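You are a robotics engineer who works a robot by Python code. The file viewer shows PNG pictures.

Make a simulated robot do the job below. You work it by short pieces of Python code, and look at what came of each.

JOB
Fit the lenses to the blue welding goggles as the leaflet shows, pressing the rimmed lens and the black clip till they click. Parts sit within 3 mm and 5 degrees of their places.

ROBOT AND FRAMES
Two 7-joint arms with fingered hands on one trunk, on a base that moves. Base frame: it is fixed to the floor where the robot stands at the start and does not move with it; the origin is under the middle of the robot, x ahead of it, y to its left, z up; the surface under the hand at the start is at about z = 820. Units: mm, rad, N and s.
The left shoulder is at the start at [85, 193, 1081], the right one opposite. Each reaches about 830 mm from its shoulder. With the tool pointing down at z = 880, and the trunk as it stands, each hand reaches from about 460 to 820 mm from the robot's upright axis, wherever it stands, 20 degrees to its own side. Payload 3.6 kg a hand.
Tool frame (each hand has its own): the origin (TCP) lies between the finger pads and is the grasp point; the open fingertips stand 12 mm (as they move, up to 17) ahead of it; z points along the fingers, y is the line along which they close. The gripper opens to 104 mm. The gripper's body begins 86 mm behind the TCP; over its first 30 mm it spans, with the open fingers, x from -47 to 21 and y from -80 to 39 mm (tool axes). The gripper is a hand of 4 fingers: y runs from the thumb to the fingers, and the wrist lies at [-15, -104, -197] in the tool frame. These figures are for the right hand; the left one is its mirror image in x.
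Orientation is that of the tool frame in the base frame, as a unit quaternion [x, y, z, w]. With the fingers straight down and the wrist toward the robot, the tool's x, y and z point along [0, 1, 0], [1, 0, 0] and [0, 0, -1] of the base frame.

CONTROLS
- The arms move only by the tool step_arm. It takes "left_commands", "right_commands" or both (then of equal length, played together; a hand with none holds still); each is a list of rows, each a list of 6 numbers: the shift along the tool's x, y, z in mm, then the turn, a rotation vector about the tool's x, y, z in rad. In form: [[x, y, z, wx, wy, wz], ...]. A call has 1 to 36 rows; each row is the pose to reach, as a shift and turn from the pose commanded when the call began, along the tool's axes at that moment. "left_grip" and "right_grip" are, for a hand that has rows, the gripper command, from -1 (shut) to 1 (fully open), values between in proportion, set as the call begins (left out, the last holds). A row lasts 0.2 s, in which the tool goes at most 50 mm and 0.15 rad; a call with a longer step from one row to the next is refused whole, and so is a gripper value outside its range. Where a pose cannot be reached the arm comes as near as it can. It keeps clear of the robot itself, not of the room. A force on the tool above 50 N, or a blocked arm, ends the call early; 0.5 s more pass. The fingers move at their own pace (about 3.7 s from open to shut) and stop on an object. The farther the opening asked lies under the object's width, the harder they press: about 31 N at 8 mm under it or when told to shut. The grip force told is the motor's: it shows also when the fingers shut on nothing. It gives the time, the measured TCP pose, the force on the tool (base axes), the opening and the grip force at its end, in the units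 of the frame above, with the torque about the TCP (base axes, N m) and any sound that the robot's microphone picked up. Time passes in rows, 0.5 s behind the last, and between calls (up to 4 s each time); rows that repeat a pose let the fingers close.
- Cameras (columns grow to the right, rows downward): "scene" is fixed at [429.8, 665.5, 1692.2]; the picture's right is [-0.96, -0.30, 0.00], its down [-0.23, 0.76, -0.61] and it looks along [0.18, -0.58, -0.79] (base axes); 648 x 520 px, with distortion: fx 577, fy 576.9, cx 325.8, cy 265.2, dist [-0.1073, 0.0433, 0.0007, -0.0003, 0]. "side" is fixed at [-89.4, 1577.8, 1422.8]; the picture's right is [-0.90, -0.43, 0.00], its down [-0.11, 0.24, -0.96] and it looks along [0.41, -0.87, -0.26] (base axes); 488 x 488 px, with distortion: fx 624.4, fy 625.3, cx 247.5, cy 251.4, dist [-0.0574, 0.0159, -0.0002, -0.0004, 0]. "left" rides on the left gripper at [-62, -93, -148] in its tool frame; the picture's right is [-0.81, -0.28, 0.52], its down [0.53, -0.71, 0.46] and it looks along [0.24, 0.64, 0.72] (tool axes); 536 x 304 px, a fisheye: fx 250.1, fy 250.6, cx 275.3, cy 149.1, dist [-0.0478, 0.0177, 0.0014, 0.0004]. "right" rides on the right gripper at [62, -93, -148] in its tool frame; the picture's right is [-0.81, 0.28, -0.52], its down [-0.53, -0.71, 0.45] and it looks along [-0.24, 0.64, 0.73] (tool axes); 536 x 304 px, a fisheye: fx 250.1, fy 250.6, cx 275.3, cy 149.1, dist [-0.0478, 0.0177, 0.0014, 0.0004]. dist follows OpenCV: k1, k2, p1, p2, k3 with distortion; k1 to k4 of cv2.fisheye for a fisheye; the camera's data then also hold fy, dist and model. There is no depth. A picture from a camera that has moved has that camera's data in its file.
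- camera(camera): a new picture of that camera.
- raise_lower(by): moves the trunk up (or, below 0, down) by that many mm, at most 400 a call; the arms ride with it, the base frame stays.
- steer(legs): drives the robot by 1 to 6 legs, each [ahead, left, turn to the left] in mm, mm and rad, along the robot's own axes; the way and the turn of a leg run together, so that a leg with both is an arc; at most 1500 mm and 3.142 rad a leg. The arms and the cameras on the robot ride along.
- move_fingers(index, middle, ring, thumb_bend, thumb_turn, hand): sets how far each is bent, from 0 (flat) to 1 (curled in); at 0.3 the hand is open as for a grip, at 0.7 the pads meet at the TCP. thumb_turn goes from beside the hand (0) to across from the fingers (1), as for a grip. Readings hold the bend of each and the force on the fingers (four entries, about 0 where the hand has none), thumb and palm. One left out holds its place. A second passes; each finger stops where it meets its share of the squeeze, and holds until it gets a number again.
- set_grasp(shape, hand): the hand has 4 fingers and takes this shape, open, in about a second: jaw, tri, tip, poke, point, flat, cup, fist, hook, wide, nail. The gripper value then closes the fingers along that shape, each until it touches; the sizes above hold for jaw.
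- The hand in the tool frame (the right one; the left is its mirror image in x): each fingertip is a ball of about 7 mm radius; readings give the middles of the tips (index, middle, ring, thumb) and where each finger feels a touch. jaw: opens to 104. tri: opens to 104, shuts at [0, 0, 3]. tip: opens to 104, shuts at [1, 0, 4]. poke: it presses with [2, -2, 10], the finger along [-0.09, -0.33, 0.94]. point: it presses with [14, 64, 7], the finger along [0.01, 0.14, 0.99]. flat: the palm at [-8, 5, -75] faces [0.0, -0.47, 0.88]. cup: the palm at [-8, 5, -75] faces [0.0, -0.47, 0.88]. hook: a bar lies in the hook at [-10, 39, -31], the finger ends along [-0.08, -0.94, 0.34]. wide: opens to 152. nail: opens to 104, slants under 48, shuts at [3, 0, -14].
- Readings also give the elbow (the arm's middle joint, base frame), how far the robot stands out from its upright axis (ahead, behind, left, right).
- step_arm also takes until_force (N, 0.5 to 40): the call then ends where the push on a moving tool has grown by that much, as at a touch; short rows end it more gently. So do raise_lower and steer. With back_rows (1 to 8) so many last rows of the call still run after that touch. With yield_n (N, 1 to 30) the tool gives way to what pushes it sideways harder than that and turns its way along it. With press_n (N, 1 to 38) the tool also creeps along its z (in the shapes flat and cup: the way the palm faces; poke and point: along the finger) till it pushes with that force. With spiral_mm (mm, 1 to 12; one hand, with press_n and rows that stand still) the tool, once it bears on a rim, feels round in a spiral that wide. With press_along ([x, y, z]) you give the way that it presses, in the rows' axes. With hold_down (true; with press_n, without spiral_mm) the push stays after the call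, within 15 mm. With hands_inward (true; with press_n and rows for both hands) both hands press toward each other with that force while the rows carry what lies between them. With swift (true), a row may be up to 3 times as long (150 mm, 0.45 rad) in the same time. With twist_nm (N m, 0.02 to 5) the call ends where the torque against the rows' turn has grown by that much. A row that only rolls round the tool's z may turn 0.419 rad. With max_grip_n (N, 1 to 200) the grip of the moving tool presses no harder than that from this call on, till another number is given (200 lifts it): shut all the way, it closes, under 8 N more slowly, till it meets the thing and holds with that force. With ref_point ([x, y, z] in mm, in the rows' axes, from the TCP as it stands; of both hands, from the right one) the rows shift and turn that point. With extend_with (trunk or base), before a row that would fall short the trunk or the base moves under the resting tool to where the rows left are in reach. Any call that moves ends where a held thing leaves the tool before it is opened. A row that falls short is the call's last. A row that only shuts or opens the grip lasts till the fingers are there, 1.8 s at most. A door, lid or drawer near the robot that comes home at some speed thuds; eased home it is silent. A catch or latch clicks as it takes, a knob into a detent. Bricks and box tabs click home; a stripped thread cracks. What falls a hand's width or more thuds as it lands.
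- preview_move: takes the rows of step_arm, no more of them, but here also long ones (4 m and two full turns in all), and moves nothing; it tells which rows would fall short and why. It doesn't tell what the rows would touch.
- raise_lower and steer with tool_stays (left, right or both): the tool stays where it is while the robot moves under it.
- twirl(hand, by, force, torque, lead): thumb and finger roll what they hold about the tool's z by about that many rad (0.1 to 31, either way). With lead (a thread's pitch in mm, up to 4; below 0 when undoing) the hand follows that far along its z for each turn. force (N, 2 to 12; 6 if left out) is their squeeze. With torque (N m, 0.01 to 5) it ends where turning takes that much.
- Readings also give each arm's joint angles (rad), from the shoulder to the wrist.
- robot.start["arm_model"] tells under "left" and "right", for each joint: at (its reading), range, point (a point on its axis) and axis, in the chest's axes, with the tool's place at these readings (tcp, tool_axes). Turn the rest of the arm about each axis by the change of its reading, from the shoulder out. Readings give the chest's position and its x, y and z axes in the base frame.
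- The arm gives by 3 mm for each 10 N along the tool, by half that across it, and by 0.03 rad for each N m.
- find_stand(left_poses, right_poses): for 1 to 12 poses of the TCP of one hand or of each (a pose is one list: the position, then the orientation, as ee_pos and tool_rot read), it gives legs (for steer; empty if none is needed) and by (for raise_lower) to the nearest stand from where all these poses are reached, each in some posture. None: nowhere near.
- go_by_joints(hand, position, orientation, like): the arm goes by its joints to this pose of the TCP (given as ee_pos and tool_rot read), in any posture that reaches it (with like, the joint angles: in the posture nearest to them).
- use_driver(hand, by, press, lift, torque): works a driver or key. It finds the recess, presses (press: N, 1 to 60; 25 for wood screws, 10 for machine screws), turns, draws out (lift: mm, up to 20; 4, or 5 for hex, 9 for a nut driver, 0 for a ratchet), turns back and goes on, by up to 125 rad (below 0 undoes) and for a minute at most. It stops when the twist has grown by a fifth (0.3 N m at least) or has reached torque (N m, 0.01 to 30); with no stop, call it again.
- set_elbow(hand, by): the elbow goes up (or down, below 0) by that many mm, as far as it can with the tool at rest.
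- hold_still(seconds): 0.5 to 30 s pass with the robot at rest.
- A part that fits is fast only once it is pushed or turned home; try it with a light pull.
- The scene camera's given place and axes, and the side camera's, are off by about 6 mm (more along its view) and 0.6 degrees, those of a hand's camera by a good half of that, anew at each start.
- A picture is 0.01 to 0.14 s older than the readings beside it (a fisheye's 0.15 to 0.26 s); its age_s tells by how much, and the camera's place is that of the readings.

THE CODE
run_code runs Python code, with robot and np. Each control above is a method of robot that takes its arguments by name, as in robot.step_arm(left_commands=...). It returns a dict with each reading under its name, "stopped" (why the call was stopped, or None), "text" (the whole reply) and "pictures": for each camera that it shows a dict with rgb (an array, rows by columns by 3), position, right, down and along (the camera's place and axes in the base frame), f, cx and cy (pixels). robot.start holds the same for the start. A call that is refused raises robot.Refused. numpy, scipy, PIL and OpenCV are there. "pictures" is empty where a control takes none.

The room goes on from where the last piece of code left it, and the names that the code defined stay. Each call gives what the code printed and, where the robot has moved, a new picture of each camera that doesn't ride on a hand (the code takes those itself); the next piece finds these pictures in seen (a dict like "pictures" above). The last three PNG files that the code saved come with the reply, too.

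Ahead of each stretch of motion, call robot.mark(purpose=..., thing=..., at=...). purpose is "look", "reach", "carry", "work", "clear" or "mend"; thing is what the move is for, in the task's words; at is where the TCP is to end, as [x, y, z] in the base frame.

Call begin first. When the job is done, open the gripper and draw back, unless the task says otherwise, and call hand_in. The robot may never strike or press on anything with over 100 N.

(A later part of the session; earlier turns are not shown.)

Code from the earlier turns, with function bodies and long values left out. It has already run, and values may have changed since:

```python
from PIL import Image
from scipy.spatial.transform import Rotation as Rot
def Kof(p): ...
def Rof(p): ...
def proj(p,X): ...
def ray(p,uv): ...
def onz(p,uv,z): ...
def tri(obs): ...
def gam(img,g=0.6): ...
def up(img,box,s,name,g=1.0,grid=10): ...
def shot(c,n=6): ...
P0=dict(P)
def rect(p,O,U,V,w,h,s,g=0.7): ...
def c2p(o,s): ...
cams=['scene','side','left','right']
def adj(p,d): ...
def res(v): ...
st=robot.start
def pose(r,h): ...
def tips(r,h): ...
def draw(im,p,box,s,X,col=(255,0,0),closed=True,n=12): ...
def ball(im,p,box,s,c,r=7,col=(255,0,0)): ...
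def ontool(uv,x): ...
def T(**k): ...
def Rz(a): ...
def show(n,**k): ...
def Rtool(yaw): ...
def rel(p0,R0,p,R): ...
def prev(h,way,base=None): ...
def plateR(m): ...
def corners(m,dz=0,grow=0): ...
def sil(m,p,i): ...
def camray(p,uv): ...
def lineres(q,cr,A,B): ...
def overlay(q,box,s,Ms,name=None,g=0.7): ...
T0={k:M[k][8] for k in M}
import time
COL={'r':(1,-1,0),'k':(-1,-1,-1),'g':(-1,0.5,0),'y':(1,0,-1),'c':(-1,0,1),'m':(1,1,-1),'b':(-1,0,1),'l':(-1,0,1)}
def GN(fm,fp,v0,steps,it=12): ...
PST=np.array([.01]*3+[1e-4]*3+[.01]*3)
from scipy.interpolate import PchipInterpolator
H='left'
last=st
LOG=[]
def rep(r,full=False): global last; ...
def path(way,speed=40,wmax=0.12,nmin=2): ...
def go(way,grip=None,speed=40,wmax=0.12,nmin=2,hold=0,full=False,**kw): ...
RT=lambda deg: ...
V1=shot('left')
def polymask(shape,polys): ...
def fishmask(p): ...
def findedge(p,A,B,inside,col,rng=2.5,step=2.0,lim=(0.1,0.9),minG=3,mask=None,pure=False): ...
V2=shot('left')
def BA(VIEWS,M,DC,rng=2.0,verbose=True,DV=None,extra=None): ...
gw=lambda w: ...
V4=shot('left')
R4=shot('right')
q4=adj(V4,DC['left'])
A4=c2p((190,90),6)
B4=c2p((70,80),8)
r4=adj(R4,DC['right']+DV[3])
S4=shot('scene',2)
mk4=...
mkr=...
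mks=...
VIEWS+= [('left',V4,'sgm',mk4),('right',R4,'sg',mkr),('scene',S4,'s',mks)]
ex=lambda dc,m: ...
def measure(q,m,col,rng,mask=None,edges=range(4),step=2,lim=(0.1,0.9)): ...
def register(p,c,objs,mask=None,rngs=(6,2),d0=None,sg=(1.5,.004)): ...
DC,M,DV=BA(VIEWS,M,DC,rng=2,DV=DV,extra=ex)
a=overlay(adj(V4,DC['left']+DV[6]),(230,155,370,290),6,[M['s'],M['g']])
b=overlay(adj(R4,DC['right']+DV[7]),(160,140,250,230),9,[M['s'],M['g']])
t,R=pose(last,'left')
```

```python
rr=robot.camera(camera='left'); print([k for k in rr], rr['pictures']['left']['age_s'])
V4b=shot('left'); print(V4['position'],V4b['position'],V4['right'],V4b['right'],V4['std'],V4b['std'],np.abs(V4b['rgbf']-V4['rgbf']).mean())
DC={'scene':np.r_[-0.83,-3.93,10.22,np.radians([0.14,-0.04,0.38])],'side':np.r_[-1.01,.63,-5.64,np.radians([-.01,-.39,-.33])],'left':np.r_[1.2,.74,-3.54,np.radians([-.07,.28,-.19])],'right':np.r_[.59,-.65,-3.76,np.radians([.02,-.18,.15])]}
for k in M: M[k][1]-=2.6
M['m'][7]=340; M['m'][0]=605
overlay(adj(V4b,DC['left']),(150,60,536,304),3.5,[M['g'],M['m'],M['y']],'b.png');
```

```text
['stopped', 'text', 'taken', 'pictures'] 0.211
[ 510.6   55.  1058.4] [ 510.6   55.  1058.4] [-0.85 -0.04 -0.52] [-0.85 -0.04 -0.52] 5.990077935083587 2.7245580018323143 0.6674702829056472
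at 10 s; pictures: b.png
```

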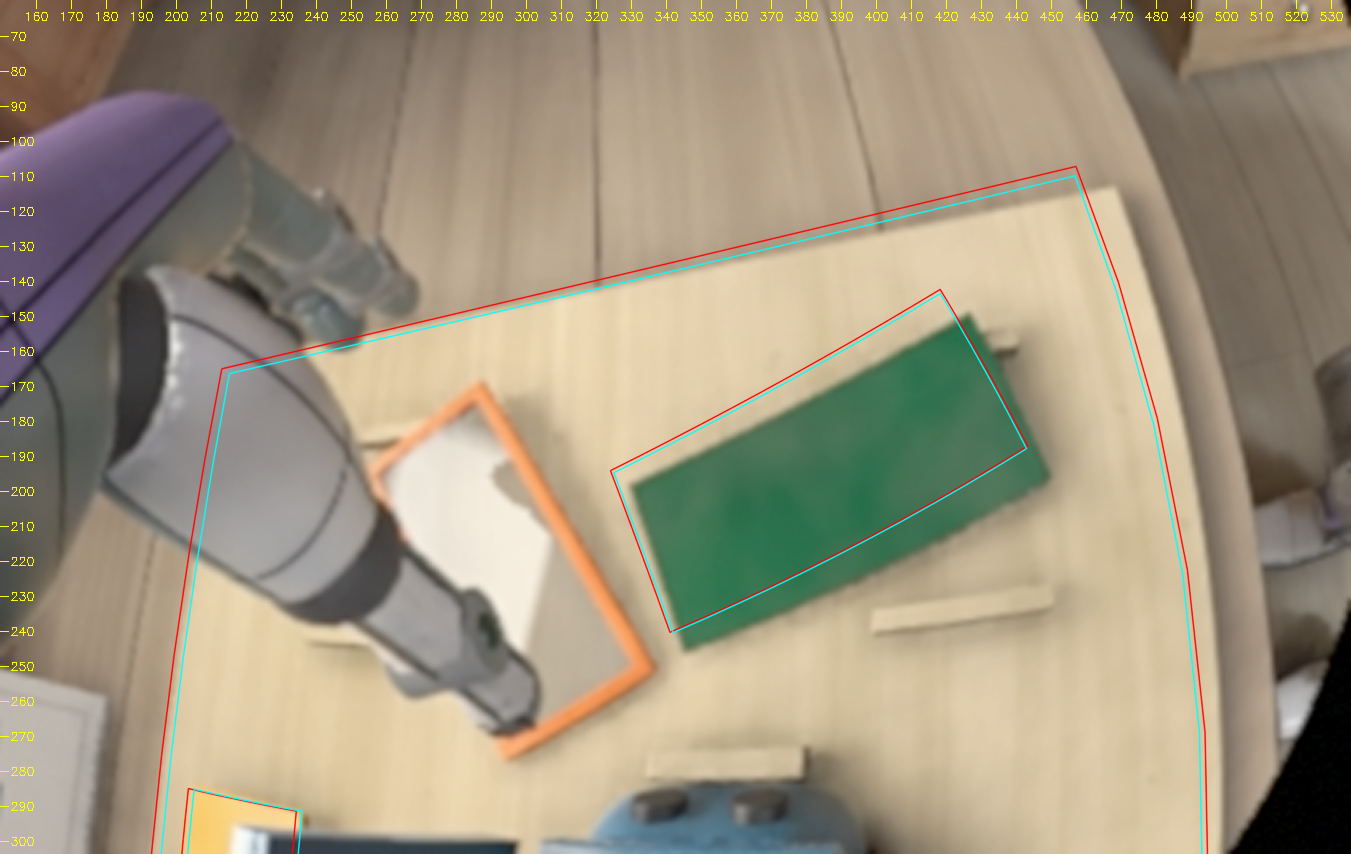

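```python
VIEWS=VIEWS[:6]; DV=DV[:6]; Ms=M.pop('s')
ex=lambda dc,m:np.r_[(m['m'][2]-827.5)/0.3,m['r'][3:5]/0.003]
DC,M,DV=BA(VIEWS,M,DC,rng=3,DV=DV,extra=ex,verbose=False)
DC,M,DV=BA(VIEWS,M,DC,rng=2,DV=DV,extra=ex)
Q={c:adj(P0[c],DC[c]+DV[i]) for i,c in enumerate(cams)}
E=c2p((150,60),3.5); cg=corners(M['g']); uvs=np.array([E(631,486),E(684,651),E(1052,478),E(969,313)])
d0,_=GN(lambda d:(proj(adj(V4,DC['left']+d),cg)-uvs).ravel(),lambda d:d/np.array([10]*3+[.03]*3),np.zeros(6),PST[:6])
d4=register(V4,'left','gm',mk4,rngs=(3,2),d0=d0,sg=(10,.03))
def fitplate(views,m,col,prior,rngs=(3,2),edges=range(4),lim=(0.1,0.9)):
    m=m.copy()
    for rng in rngs:
        ms=[(q,i,cr) for q,mask in views for i,cr in measure(q,m,col,rng,mask,edges,lim=lim)]
        fm=lambda v:np.concatenate([lineres(q,cr,*sil(np.r_[v,m[6:]],q,i))/.25 for q,i,cr in ms])
        m0=m[:6].copy()
        v,sd=GN(fm,lambda v:np.r_[prior(np.r_[v,m[6:]]),(v-m0)/PST[:6]/1000],m[:6],PST[:6],it=8); m[:6]=v
    print('fit',m[:3],np.degrees(m[3:6]),'sd',sd[:3],np.degrees(sd[3:]),'res',np.median(np.abs(fm(v)))*.25,[(i,len(cr)) for q,i,cr in ms])
    return m
q4=adj(V4,DC['left']+d4); r4=adj(R4,DC['right']+DV[3]); s4=adj(S4,DC['scene'])
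Ms=np.array([632,-12,836,-0.065,-0.035,np.radians(-60),107.9,51,3.8])
Ms=fitplate([(q4,mk4),(r4,mkr),(s4,mks)],Ms,COL['r'],lambda m:(corners(m)[2:,2]-831.3)/0.5,rngs=(4,2))
print(corners(Ms))
a=overlay(q4,(230,155,370,290),6,[Ms,M['g']]);b=overlay(r4,(160,140,250,230),9,[Ms,M['g']])
Image.fromarray(np.hstack([a,b])).save('a.png')
print('rail g+',onz(q4,[E(872,610),E(874,630),E(1052,585),E(1053,603)],835.5))
print('rail g-',onz(q4,[E(1016,330),E(1019,345)],835.5))
print('rail r+',onz(s4,[(291,249.5),(313,255.8)],835.5))
print('block',onz(q4,[E(648,752),E(648,780),E(805,748),E(806,778)],845))
```

```text
scene [-0.72 -3.94 10.36] [ 0.14 -0.04  0.38]
side [-0.98  0.64 -5.56] [-0.01 -0.39 -0.34]
left [ 1.26  0.74 -3.62] [-0.07  0.28 -0.19]
right [ 0.58 -0.77 -3.85] [ 0.   -0.18  0.15]
  v [ 0.32 -0.17  0.18] [ 0.04  0.11 -0.1 ]
  v [ 0.09 -0.12 -0.2 ] [ 0.   -0.1   0.08]
  v [-0.43 -0.13 -1.85] [-0.1  -0.07 -0.07]
  v [0.31 0.42 1.48] [0.02 0.11 0.06]
g [529.74 -22.21 834.17] [-5.56 -0.16 16.19] [108.46  51.06   2.94]
y [719.79 123.47 839.16] [ 0.02  0.01 87.66] [106.88  50.37   2.85]
c [689.98 276.47 838.07] [-0.    0.   87.82] [107.49  50.74   1.41]
k [515.58 261.2  833.29] [ 0.   -0.01 -4.2 ] [118.89  59.96   1.81]
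r [684.1  -14.12 839.69] [ -0.17  -0.   -37.74] [107.88  50.74   4.04]
m [604.96 127.95 827.38] [-0.01 -0.05 87.83] [461.82 339.86   5.  ]
median abs px 0.10284001881346987
reg [ 2.61 -5.15  7.24] [-0.95 -1.8  -1.57] world [-0.12 -8.23 -4.25] 0.104179922877234
fit [631.88 -12.22 835.9 ] [ -4.01  -2.91 -59.68] sd [0.1  0.07 0.22] [0.28 0.39 0.1 ] res 0.0920440902166157 [(0, 17), (2, 17), (3, 38), (0, 8), (1, 6), (2, 7), (3, 21), (0, 10), (1, 7)]
[[636.99 -71.51 840.32]
 [681.01 -45.75 840.75]
 [626.77  47.07 831.48]
 [582.76  21.31 831.05]]
rail g+ [[523.13  12.5  835.5 ]
 [522.87  17.64 835.5 ]
 [476.08  14.52 835.5 ]
 [476.32  18.96 835.5 ]]
rail g- [[473.47 -54.11 835.5 ]
 [473.65 -49.65 835.5 ]]
rail r+ [[702.88  11.58 835.5 ]
 [658.05  14.18 835.5 ]]
block [[578.77  44.39 845.  ]
 [578.44  51.67 845.  ]
 [539.47  45.61 845.  ]
 [539.09  52.97 845.  ]]
at 10 s; pictures: a.png
```

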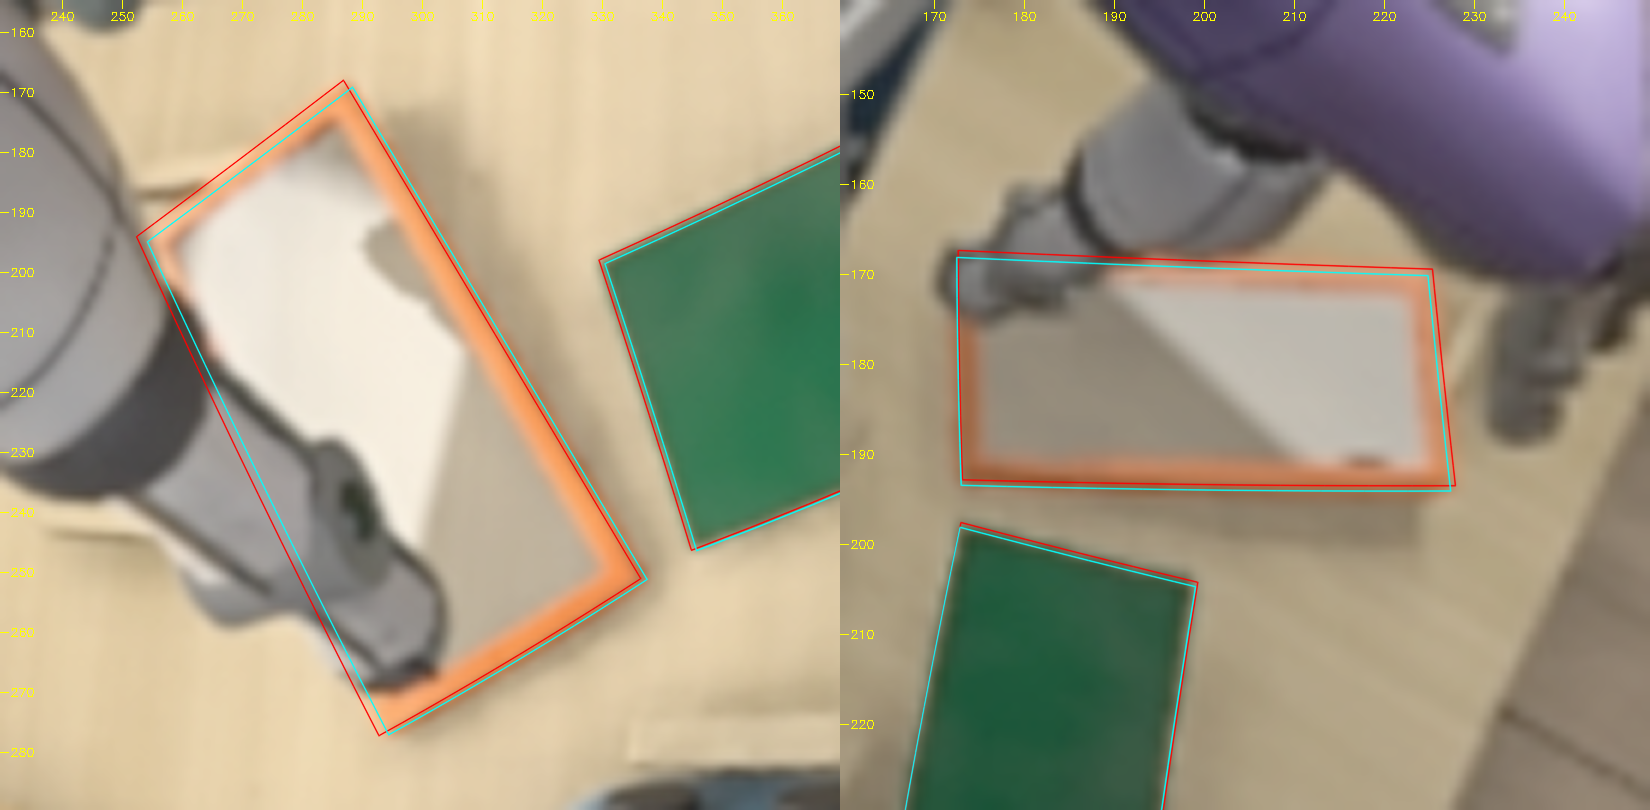

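```python
CM={'left':[pose(last,'left')[0],pose(last,'left')[1]],'right':[pose(last,'right')[0],RT(0)]}
def rep(r,hs=None,full=False):
    global last; last=r; LOG.append({k:v for k,v in r.items() if k!='pictures'})
    if full: print(r['text']); return r
    for h in hs or [H]:
        p,R=pose(r,h)
        print(h,'t',r['clock'],'stop',r['stopped'],'pos',p,'yaw %.2f'%np.degrees(np.arctan2(R[1,1],R[0,1])),'z',np.round(R[:,2],3).tolist(),'F',r[h+'_ft_force'],'w',r[h+'_gripper_width'],'g',r[h+'_grasp_force'],'ff',r[h+'_finger forces'])
        print('  tips',r[h+'_fingertips'],'bend',r[h+'_bend'],'j',r[h+'_joint angles'])
    ex={k:v for k,v in r.items() if k not in st and 'allow a turn' not in k}
    if ex: print('  ',ex)
    return r
def path(h,way,speed=40,wmax=0.12,nmin=2):
    p0,R0=CM[h]
    Ps=np.array([p0]+[w[0] for w in way],float); Rs=[R0]+[w[1] for w in way]
    rv=np.array([Rot.from_matrix(R0.T@R).as_rotvec() for R in Rs])
    d=np.maximum(np.linalg.norm(np.diff(Ps,axis=0),axis=1)/speed,np.linalg.norm(np.diff(rv,axis=0),axis=1)/wmax)+1e-6
    s=np.r_[0,np.cumsum(d)]; f=PchipInterpolator(s,np.c_[(Ps-p0)@R0,rv])
    n=max(nmin,int(np.ceil(s[-1]))+(s[-1]>1))
    while True:
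        k=np.arange(n)+.5; vel=np.minimum(1,np.minimum(k/2.5,((n-k)/3)**1.3)); u=np.cumsum(vel)/vel.sum()
        rows=f(u*s[-1]); dd=np.diff(np.vstack([np.zeros(6),rows]),axis=0)
        if np.linalg.norm(dd[:,:3],axis=1).max()<=min(49,speed*1.15) and np.linalg.norm(dd[:,3:],axis=1).max()<=min(.147,wmax*1.15): return rows.tolist()
        n+=1
def go(way,grip=None,speed=40,wmax=0.12,nmin=2,hold=0,full=False,**kw):
    rows=path(H,way,speed,wmax,nmin); rows+= [rows[-1]]*hold
    pv=robot.preview_move(**{H+'_commands':rows})['text']
    if 'every row is in reach' not in pv: raise RuntimeError(pv)
    if grip is not None: kw[H+'_grip']=grip
    r=robot.step_arm(**{H+'_commands':rows},**kw); C=CM[H]
    if r['stopped'] or 'press_n' in kw: C[0]=pose(r,H)[0]; C[1]=way[-1][1] if not r['stopped'] or np.allclose(C[1],way[-1][1]) else pose(r,H)[1]
    else: C[0]=np.array(way[-1][0],float); C[1]=way[-1][1]
    return rep(r,None,full)
Rs_=plateR(Ms); Rg=np.c_[-Rs_[:,0],Rs_[:,1],-Rs_[:,2]]; print(Rg,np.linalg.det(Rg))
pg=Ms[:3]+Rg@[-9,0,0]
def pv(h,way): print(robot.preview_move(**{h+'_commands':[rel(*CM[h],p,R) for p,R in way]})['text'])
wl=[((575,20,985),RT(-68)),((570,200,1000),RT(-55)),((665,285,930),RT(-42))]
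pv('left',wl)
wr=[(pg+[0,0,40],Rg),(pg+[0,0,5],Rg),(pg+[-30,0,80],RT(25)),((545,60,925),RT(0)),((563,120,893),RT(-2.2))]
rl=[rel(*CM['left'],p,R) for p,R in wl]; rr_=[rel(*CM['right'],p,R) for p,R in wr]
print(robot.preview_move(left_commands=rl+[rl[-1]]*5,right_commands=[[0]*6]*3+rr_)['text'])
```

```text
[[-0.5   0.86  0.05]
 [ 0.86  0.51 -0.07]
 [-0.09  0.01 -1.  ]] 1.0
every row is in reach
left fingertips at the last pose, as now bent (base frame): [[701.0, 244.0, 926.0], [713.0, 256.0, 926.0], [724.0, 267.0, 930.0], [624.0, 322.0, 927.0]]
every row is in reach
left fingertips at the last pose, as now bent (base frame): [[701.0, 244.0, 926.0], [713.0, 256.0, 926.0], [724.0, 267.0, 930.0], [624.0, 322.0, 927.0]]
right fingertips at the last pose, as now bent (base frame): [[621.0, 123.0, 890.0], [621.0, 106.0, 889.0], [620.0, 89.0, 893.0], [504.0, 122.0, 891.0]]
at 10 s; pictures: scene, side
```

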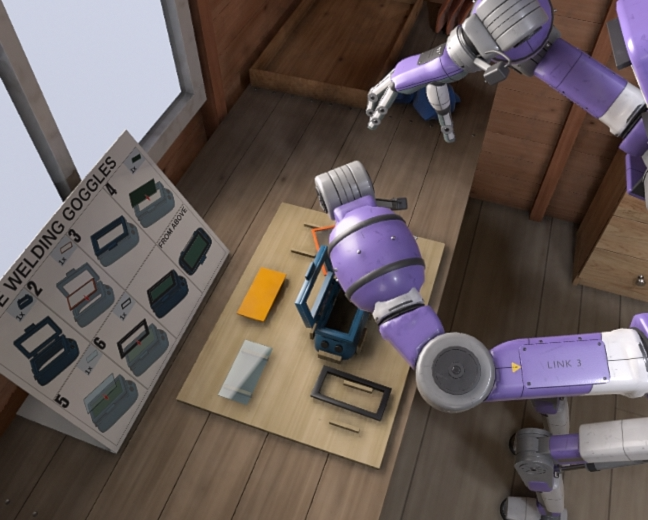

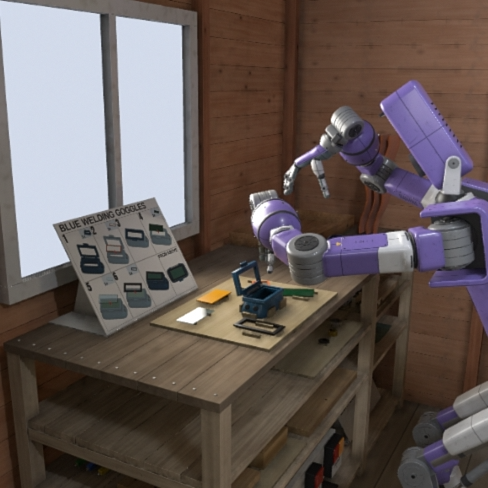

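```python
gj=lambda w:2*w/104-1
H='right'
robot.mark(purpose='mend',thing='rimmed lens',at=(pg+[0,0,6]).tolist())
r=rep(robot.set_grasp(shape='tip',hand='right'))
a=path('left',wl,40); wr=[(pg+[-25,-15,150],RT(20)),(pg+[0,0,32],Rg)]; b=path('right',wr,40)
b=[[0]*6]*7+b; n=max(len(a),len(b))+1; a+= [a[-1]]*(n-len(a)); b+=[b[-1]]*(n-len(b))
t=robot.preview_move(left_commands=a,right_commands=b)['text']; print(n,t)
assert 'every row is in reach' in t
r=rep(robot.step_arm(left_commands=a,right_commands=b,right_grip=gj(60)),['left','right'])
CM['left']=[np.array(wl[-1][0],float),wl[-1][1]]; CM['right']=[wr[-1][0],Rg]
V5=shot('left'); R5=shot('right'); S5=shot('scene',2)
box=(170,90,370,304); q=adj(R5,DC['right']); im=overlay(q,box,5,[Ms,M['g'],M['m']])
for t in tips(last,'right'): ball(im,q,np.array(box),5,t)
Image.fromarray(im).save('a.png')
overlay(adj(V5,DC['left']),(150,0,536,304),3.5,[M['c'],M['k'],M['y'],M['m']],'b.png');
up(S5['rgb'],(280,130,420,260),7,'c.png',0.7);
```

```text
right t 11.0 stop None pos [ 514.4  -49.1 1122.8] yaw 0.00 z [0.003, 0.0, -1.0] F [-0.3, 0.5, 0.6] w 97.5 g 0.1 ff [0.0, 0.0, 0.0, 0.0, 0.0, 0.1]
  tips [[0.0, 58.2, 1.7], [-8.7, -3.6, -42.3], [-24.5, -7.2, -50.8], [-0.3, -58.9, 2.4]] bend [0.31, 0.9, 0.92, 0.3, 0.97] j [2.356, 0.426, -1.007, 1.785, -1.925, 1.99, -1.976]
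18 every row is in reach
left fingertips at the last pose, as now bent (base frame): [[701.0, 244.0, 926.0], [713.0, 256.0, 926.0], [724.0, 267.0, 930.0], [623.0, 322.0, 928.0]]
right fingertips at the last pose, as now bent (base frame): [[686.0, 9.0, 867.0], [635.0, -27.0, 912.0], [640.0, -42.0, 922.0], [584.0, -51.0, 866.0]]
left t 14.9 stop None pos [665.5 285.4 930.2] yaw -42.35 z [-0.005, -0.004, -1.0] F [-0.2, -0.1, -0.1] w 95.3 g 0.0 ff [0.1, 0.0, 0.1, 0.0, 0.0, 0.0]
  tips [[-5.7, 54.2, 3.3], [11.3, 55.2, 3.9], [27.1, 55.8, 0.0], [0.0, -55.3, 1.9]] bend [0.33, 0.33, 0.33, 0.34, 0.98] j [1.962, 0.789, -1.007, 1.082, 1.564, -1.311, -0.525]
right t 14.9 stop None pos [636.3 -19.9 868.5] yaw 30.64 z [0.055, -0.068, -0.996] F [0.1, 0.8, -0.1] w 61.8 g 0.1 ff [0.0, 0.1, 0.0, 0.0, 0.0, 0.1]
  tips [[0.5, 37.0, 4.1], [-9.3, -3.3, -46.9], [-25.2, -6.9, -55.2], [0.2, -37.8, 3.1]] bend [0.46, 0.93, 0.95, 0.46, 1.0] j [1.967, 0.459, -1.347, 1.529, -2.147, 1.164, -2.608]
at 15 s; pictures: scene, side, a.png, b.png, c.png
```

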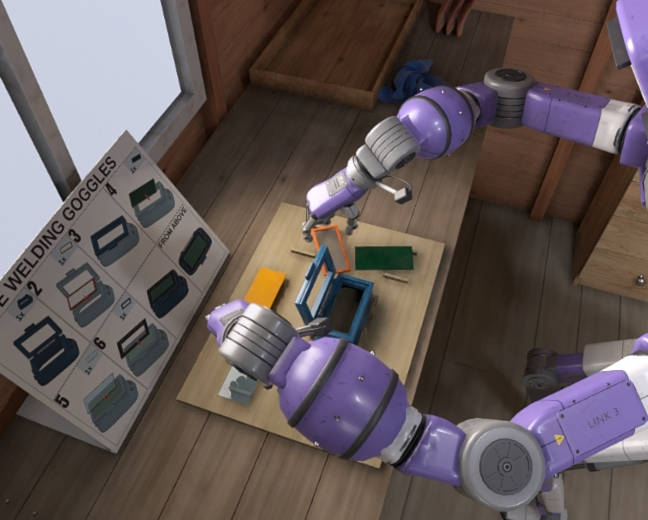

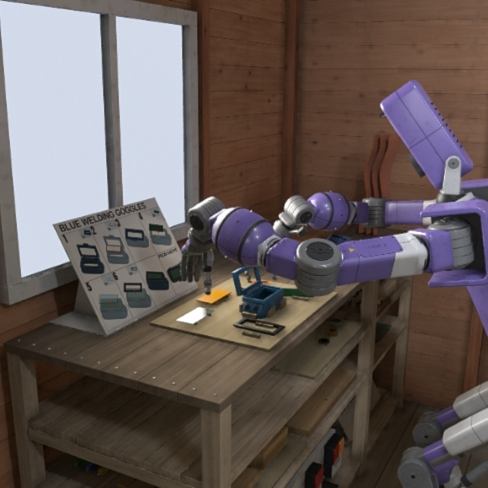

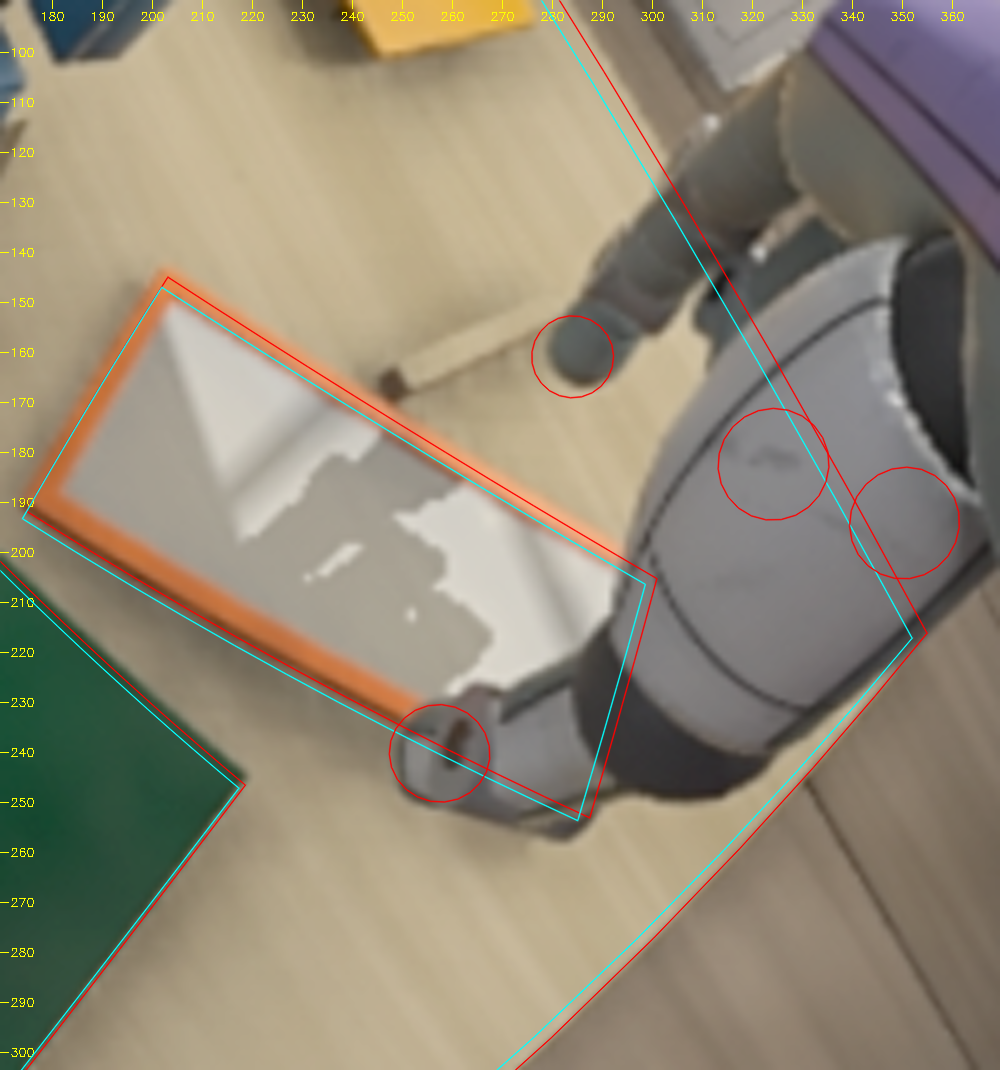

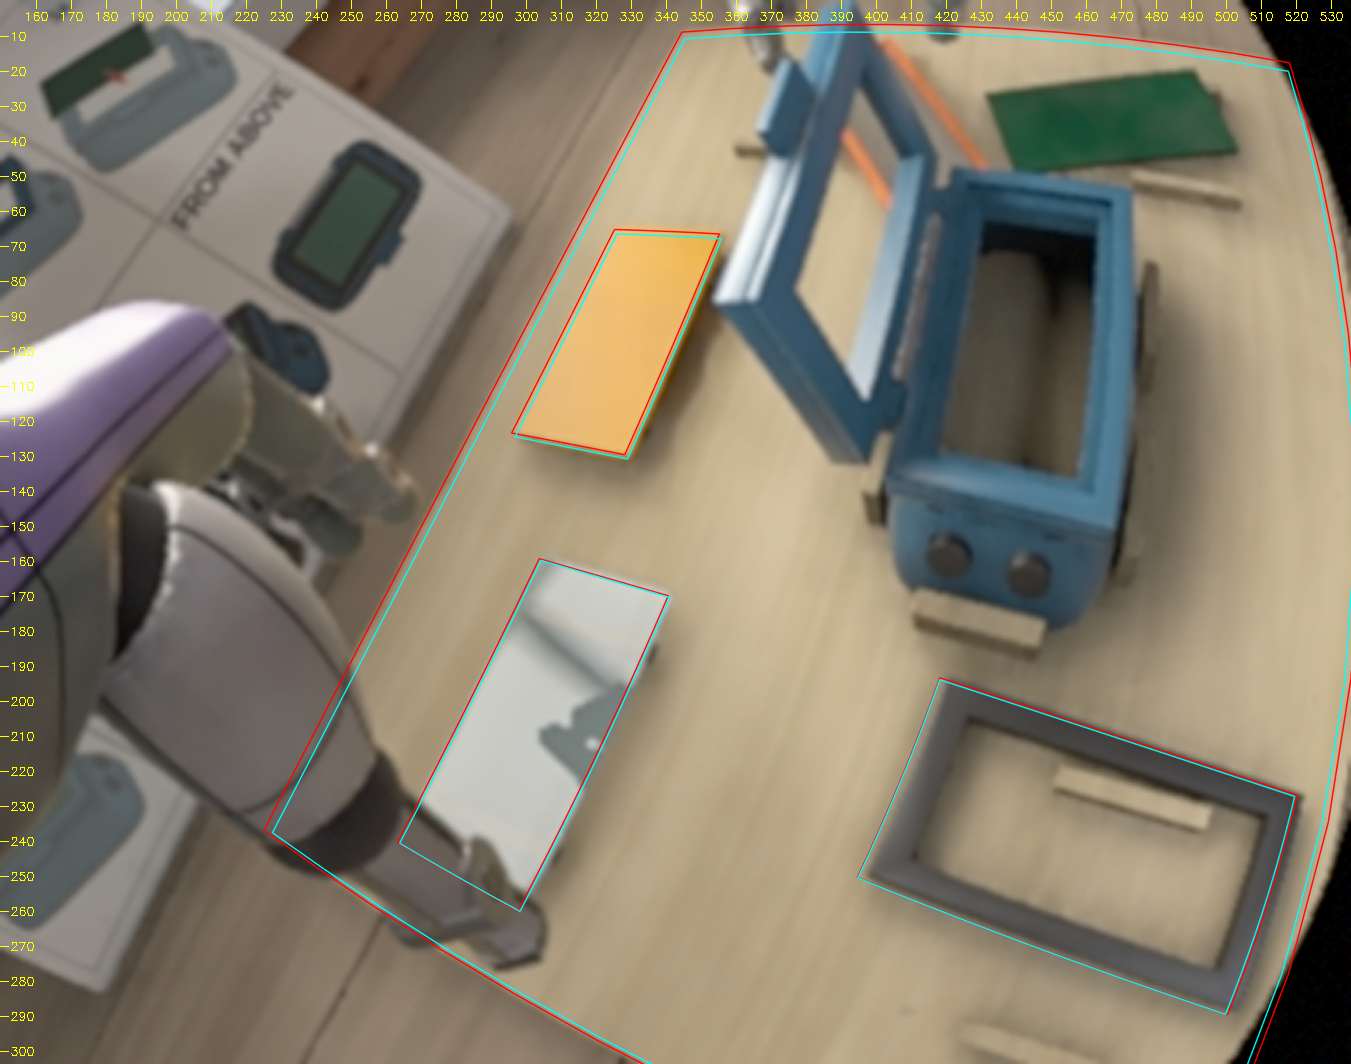

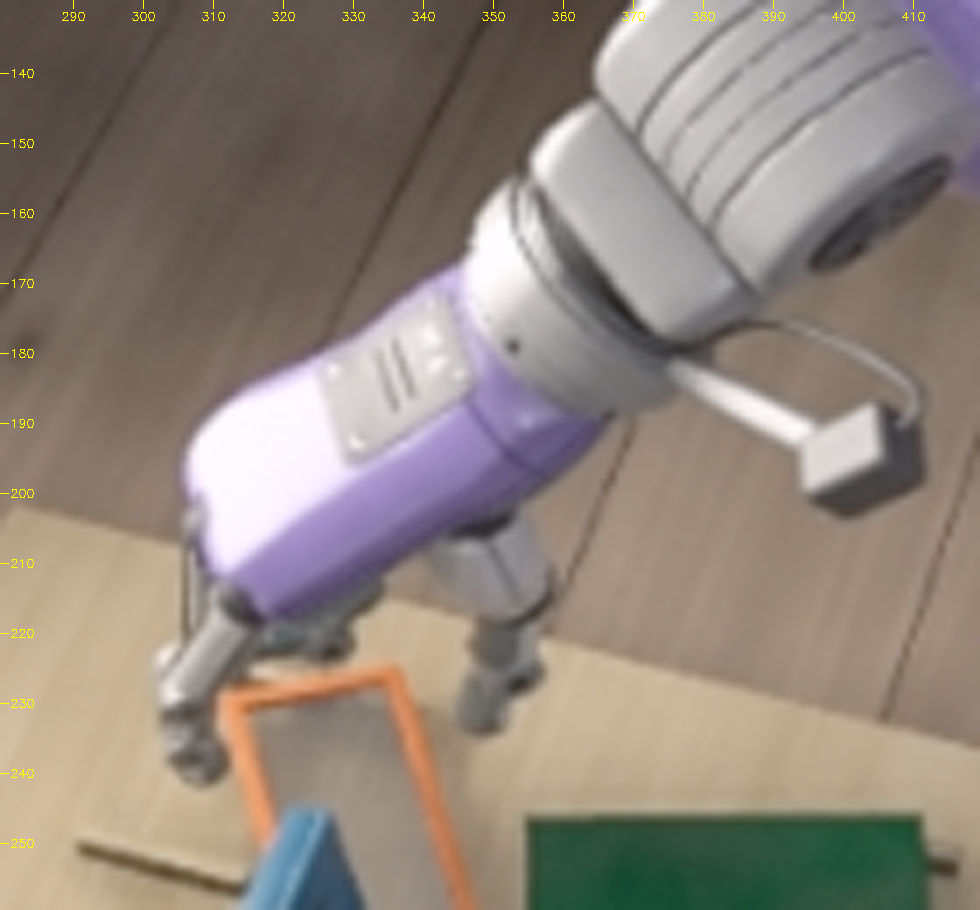

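```python
mkR=polymask((304,536),[[(536,80),(335,80),(305,110),(276,155),(280,170),(298,172),(290,215),(270,224),(247,233),(247,252),(285,262),(330,250),(400,303),(536,303)]])|fishmask(V1)
mkL=polymask((304,536),[[(0,100),(200,80),(250,105),(274,143),(254,165),(240,165),(256,197),(266,222),(295,238),(309,265),(305,280),(285,280),(200,240),(0,303)]])|fishmask(V1)
d5=register(R5,'right','gym',mkR,rngs=(3,2)); r5=adj(R5,DC['right']+d5)
e5=register(V5,'left','gyckm',mkL,rngs=(3,2)); v5=adj(V5,DC['left']+e5)
Ms=fitplate([(q4,mk4),(r5,mkR),(adj(S5,DC['scene']),polymask((520,648),[[(290,340),(290,300),(318,244),(328,244),(340,275),(380,275),(380,340)]]))],Ms,COL['r'],lambda m:(corners(m)[2:,2]-831.3)/0.5,rngs=(3,2))
t,R=pose(last,'right'); print((corners(Ms)-t)@R, (r5['position']-t)@R)
F=c2p((170,90),5); print('rail',(onz(r5,[F(392,368),F(410,393),F(545,340)],835.5)-t)@R)
up(V5['rgb'],(385,35,490,165),10,'a.png',0.6); up(R5['rgb'],(30,0,230,150),6,'b.png',0.6);
up(V5['rgb'],(345,0,430,140),9,'c.png',0.6);
```

```text
reg [-0.76  1.41  1.73] [-0.26  0.01  0.18] world [ 0.32 -0.68 -2.23] 0.09554626177673997
reg [-1.59  1.35  2.64] [ 0.14  0.2  -0.07] world [ 2.65  1.17 -1.71] 0.19362042862872178
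fit [631.43 -11.79 836.58] [ -5.44  -0.56 -59.94] sd [0.05 0.04 0.1 ] [0.13 0.14 0.07] res 0.098919170588054 [(0, 17), (2, 16), (3, 38), (1, 46), (2, 21), (3, 34), (0, 10), (1, 7), (2, 4), (3, 18)]
[[-41.57 -26.32  29.63]
 [-41.93  24.61  32.32]
 [ 65.96  25.39  32.32]
 [ 66.33 -25.54  29.63]] [  62.7   -95.33 -149.25]
rail [[21.63 31.97 31.65]
 [16.63 29.66 32.06]
 [-5.1  59.15 34.33]]
at 15 s; pictures: a.png, b.png, c.png
```

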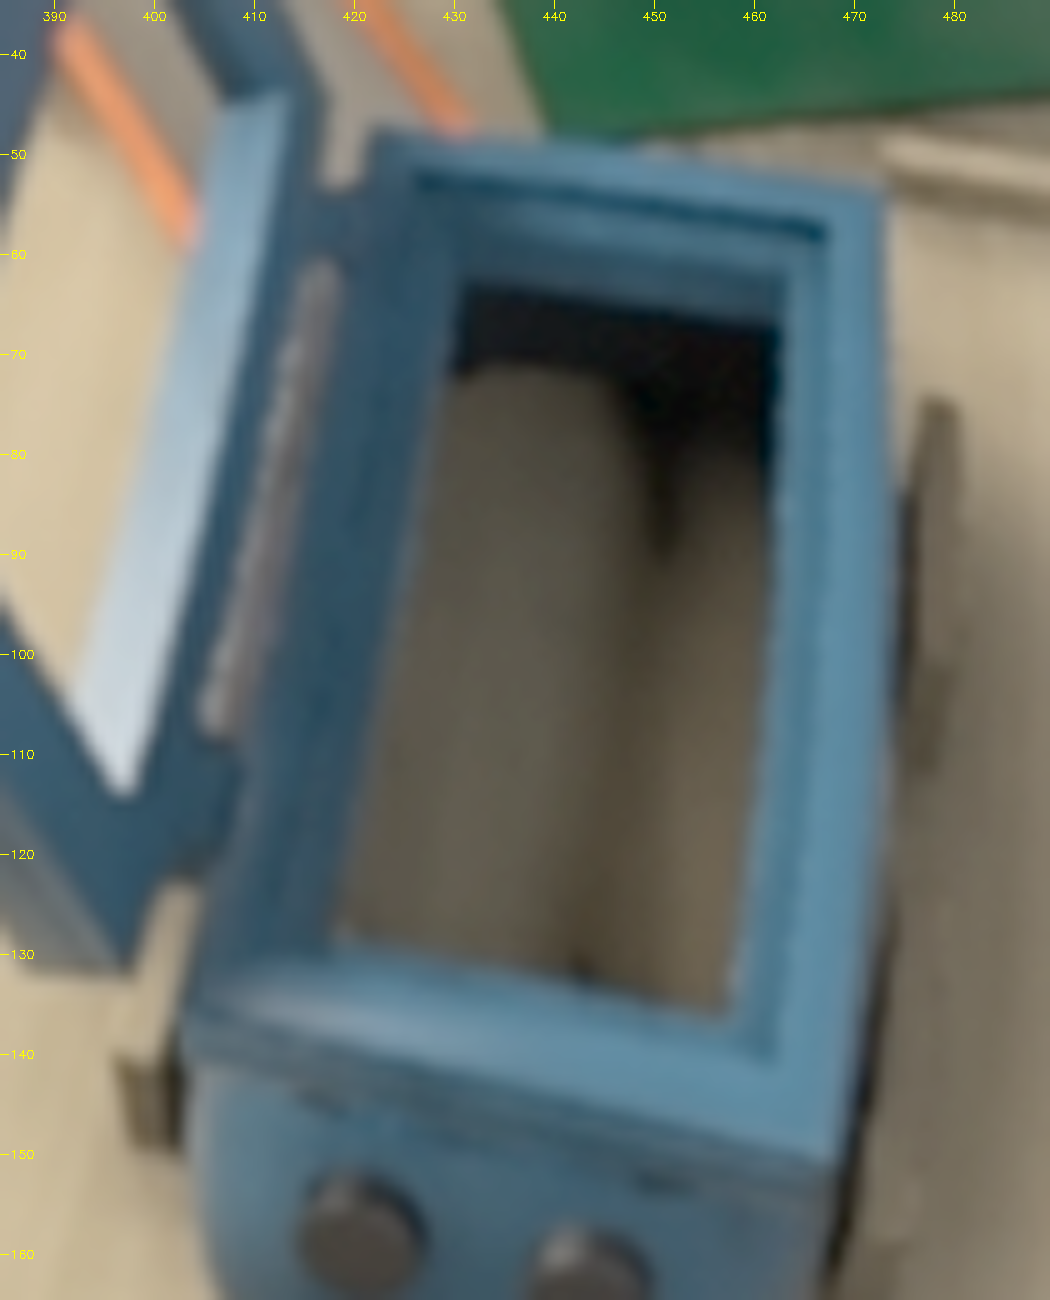

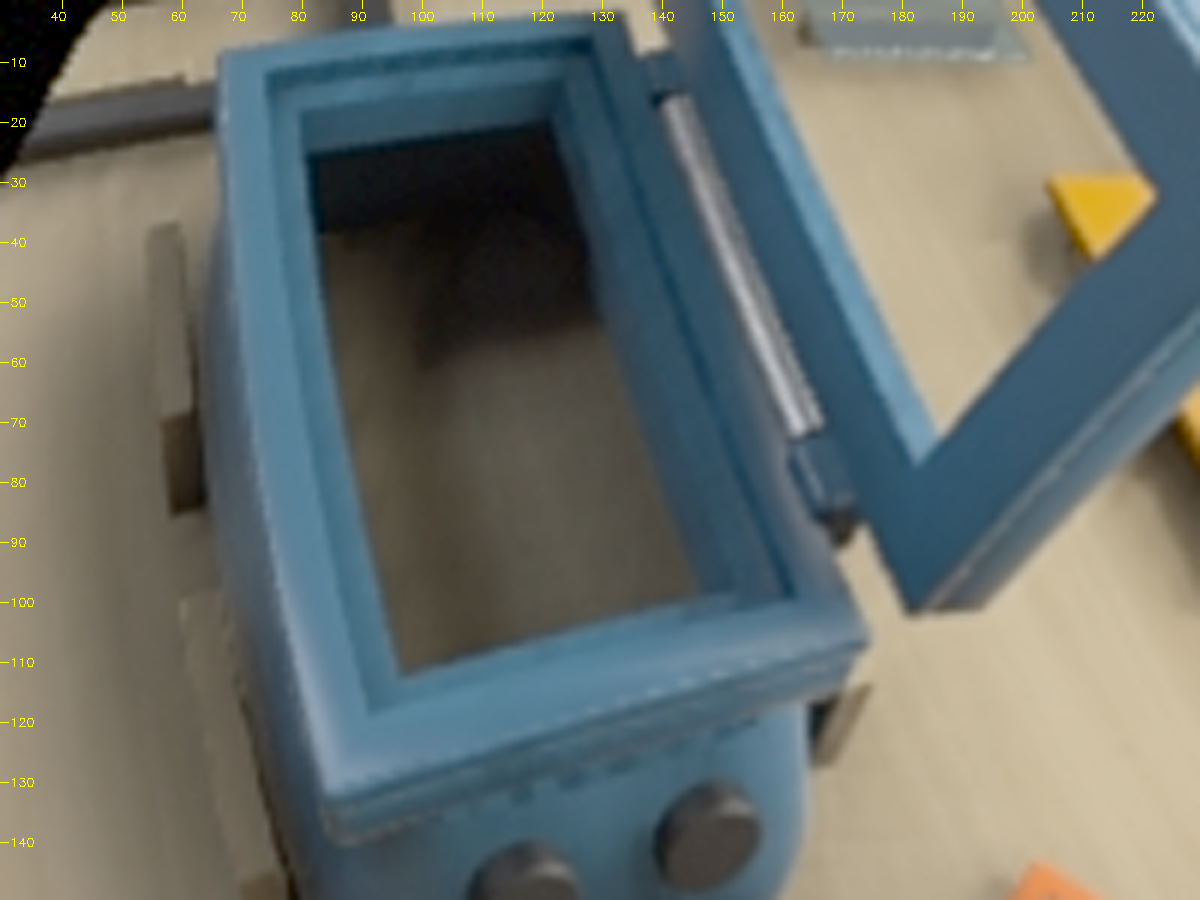

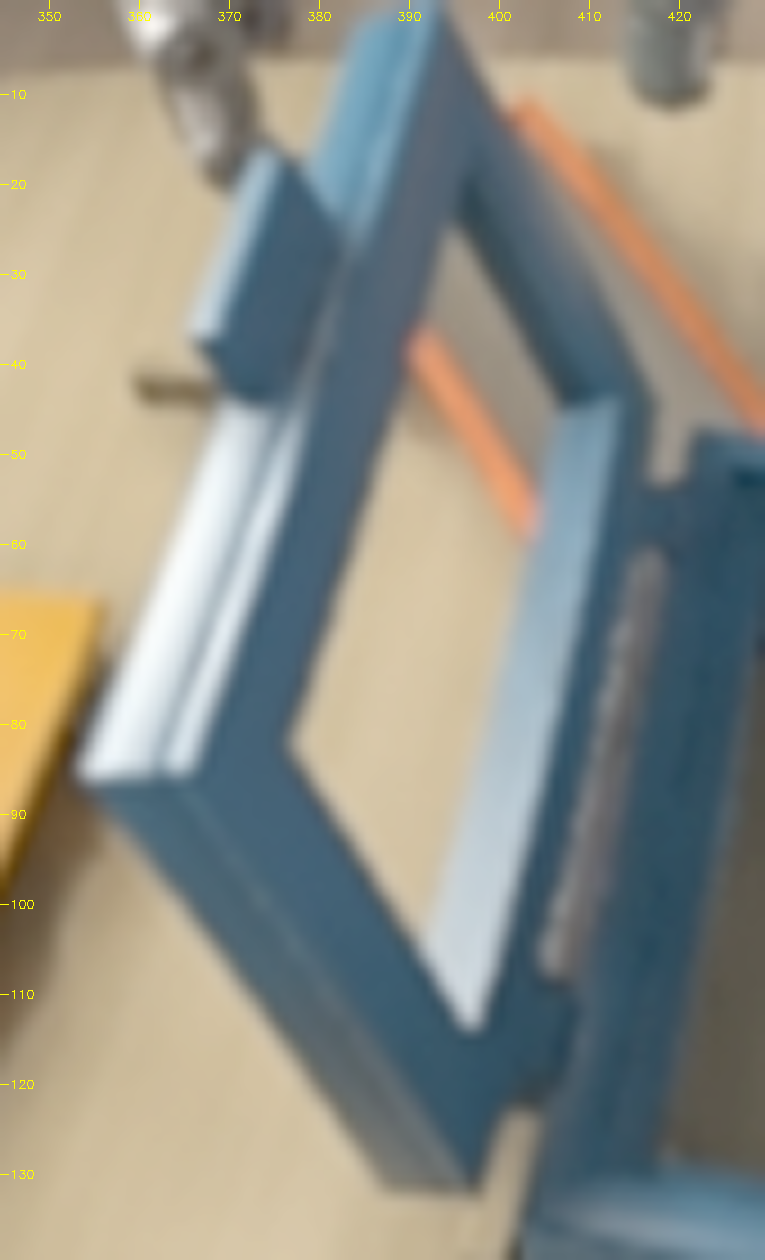

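```python
def touch(vec_fast,vec_slow,f=2.0,step=1.0,grip=None,**kw):
    p0,R0=CM[H]; a=np.array(vec_fast,float); b=np.array(vec_slow,float)
    n=int(np.ceil(np.linalg.norm(a)/5)); m=int(np.ceil(np.linalg.norm(b)/step))
    pts=[a*(i+1)/n for i in range(n)]+[a+b*(i+1)/m for i in range(m)]
    if grip is not None: kw[H+'_grip']=grip
    r=robot.step_arm(**{H+'_commands':[np.r_[p@R0,0,0,0].tolist() for p in pts]},until_force=f,**kw)
    CM[H][0]=pose(r,H)[0] if r['stopped'] else p0+a+b
    return rep(r)
r=touch(np.array([0,0,-25])+Rg@[-0.8,-0.3,0],[0,0,-10])
R6=shot('right'); V6=shot('left')
box=(170,90,370,304); q=adj(R6,DC['right']+register(R6,'right','gym',mkR,rngs=(3,2))); im=overlay(q,box,5,[Ms,M['g'],M['m']])
for t in tips(last,'right'): ball(im,q,np.array(box),5,t)
Image.fromarray(im).save('a.png')
t,R=pose(last,'right'); print((corners(Ms)-t)@R, (q['position']-t)@R, tips(last,'right'))
```

```text
right t 17.2 stop stopped in row 9 (right hand): the force on the tool changed by as much as was asked; the commanded pose now lies on the row's line, as far along as the tool got pos [636.5 -20.4 841.1] yaw 30.48 z [0.054, -0.07, -0.996] F [0.3, -0.2, -0.3] w 61.9 g 0.0 ff [0.1, 0.0, 0.0, 0.1, 0.4, 0.1]
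  tips [[0.5, 37.0, 4.1], [-9.3, -3.3, -46.9], [-25.2, -6.9, -55.2], [0.2, -37.8, 3.1]] bend [0.46, 0.93, 0.95, 0.46, 1.0] j [1.925, 0.459, -1.368, 1.517, -2.185, 1.121, -2.599]
   {'right_touch': [None, None, None, [4.1, -42.8, 11.4]], 'stopped in row 9 (right hand)': "the force on the tool changed by as much as was asked; the commanded pose now lies on the row's line, as far along as the tool got"}
reg [-2.16  2.6   0.77] [-0.02  0.16  0.13] world [-1.62 -1.04 -2.88] 0.1351274852125809
[[-43.49 -25.77   2.39]
 [-43.72  25.17   4.98]
 [ 64.18  25.66   4.87]
 [ 64.41 -25.27   2.27]] [  61.35  -95.86 -147.91] [[668.35  -1.49 837.39]
 [635.8  -26.77 888.6 ]
 [640.27 -41.67 898.22]
 [603.99 -39.62 837.57]]
at 17 s; pictures: scene, side, a.png
```

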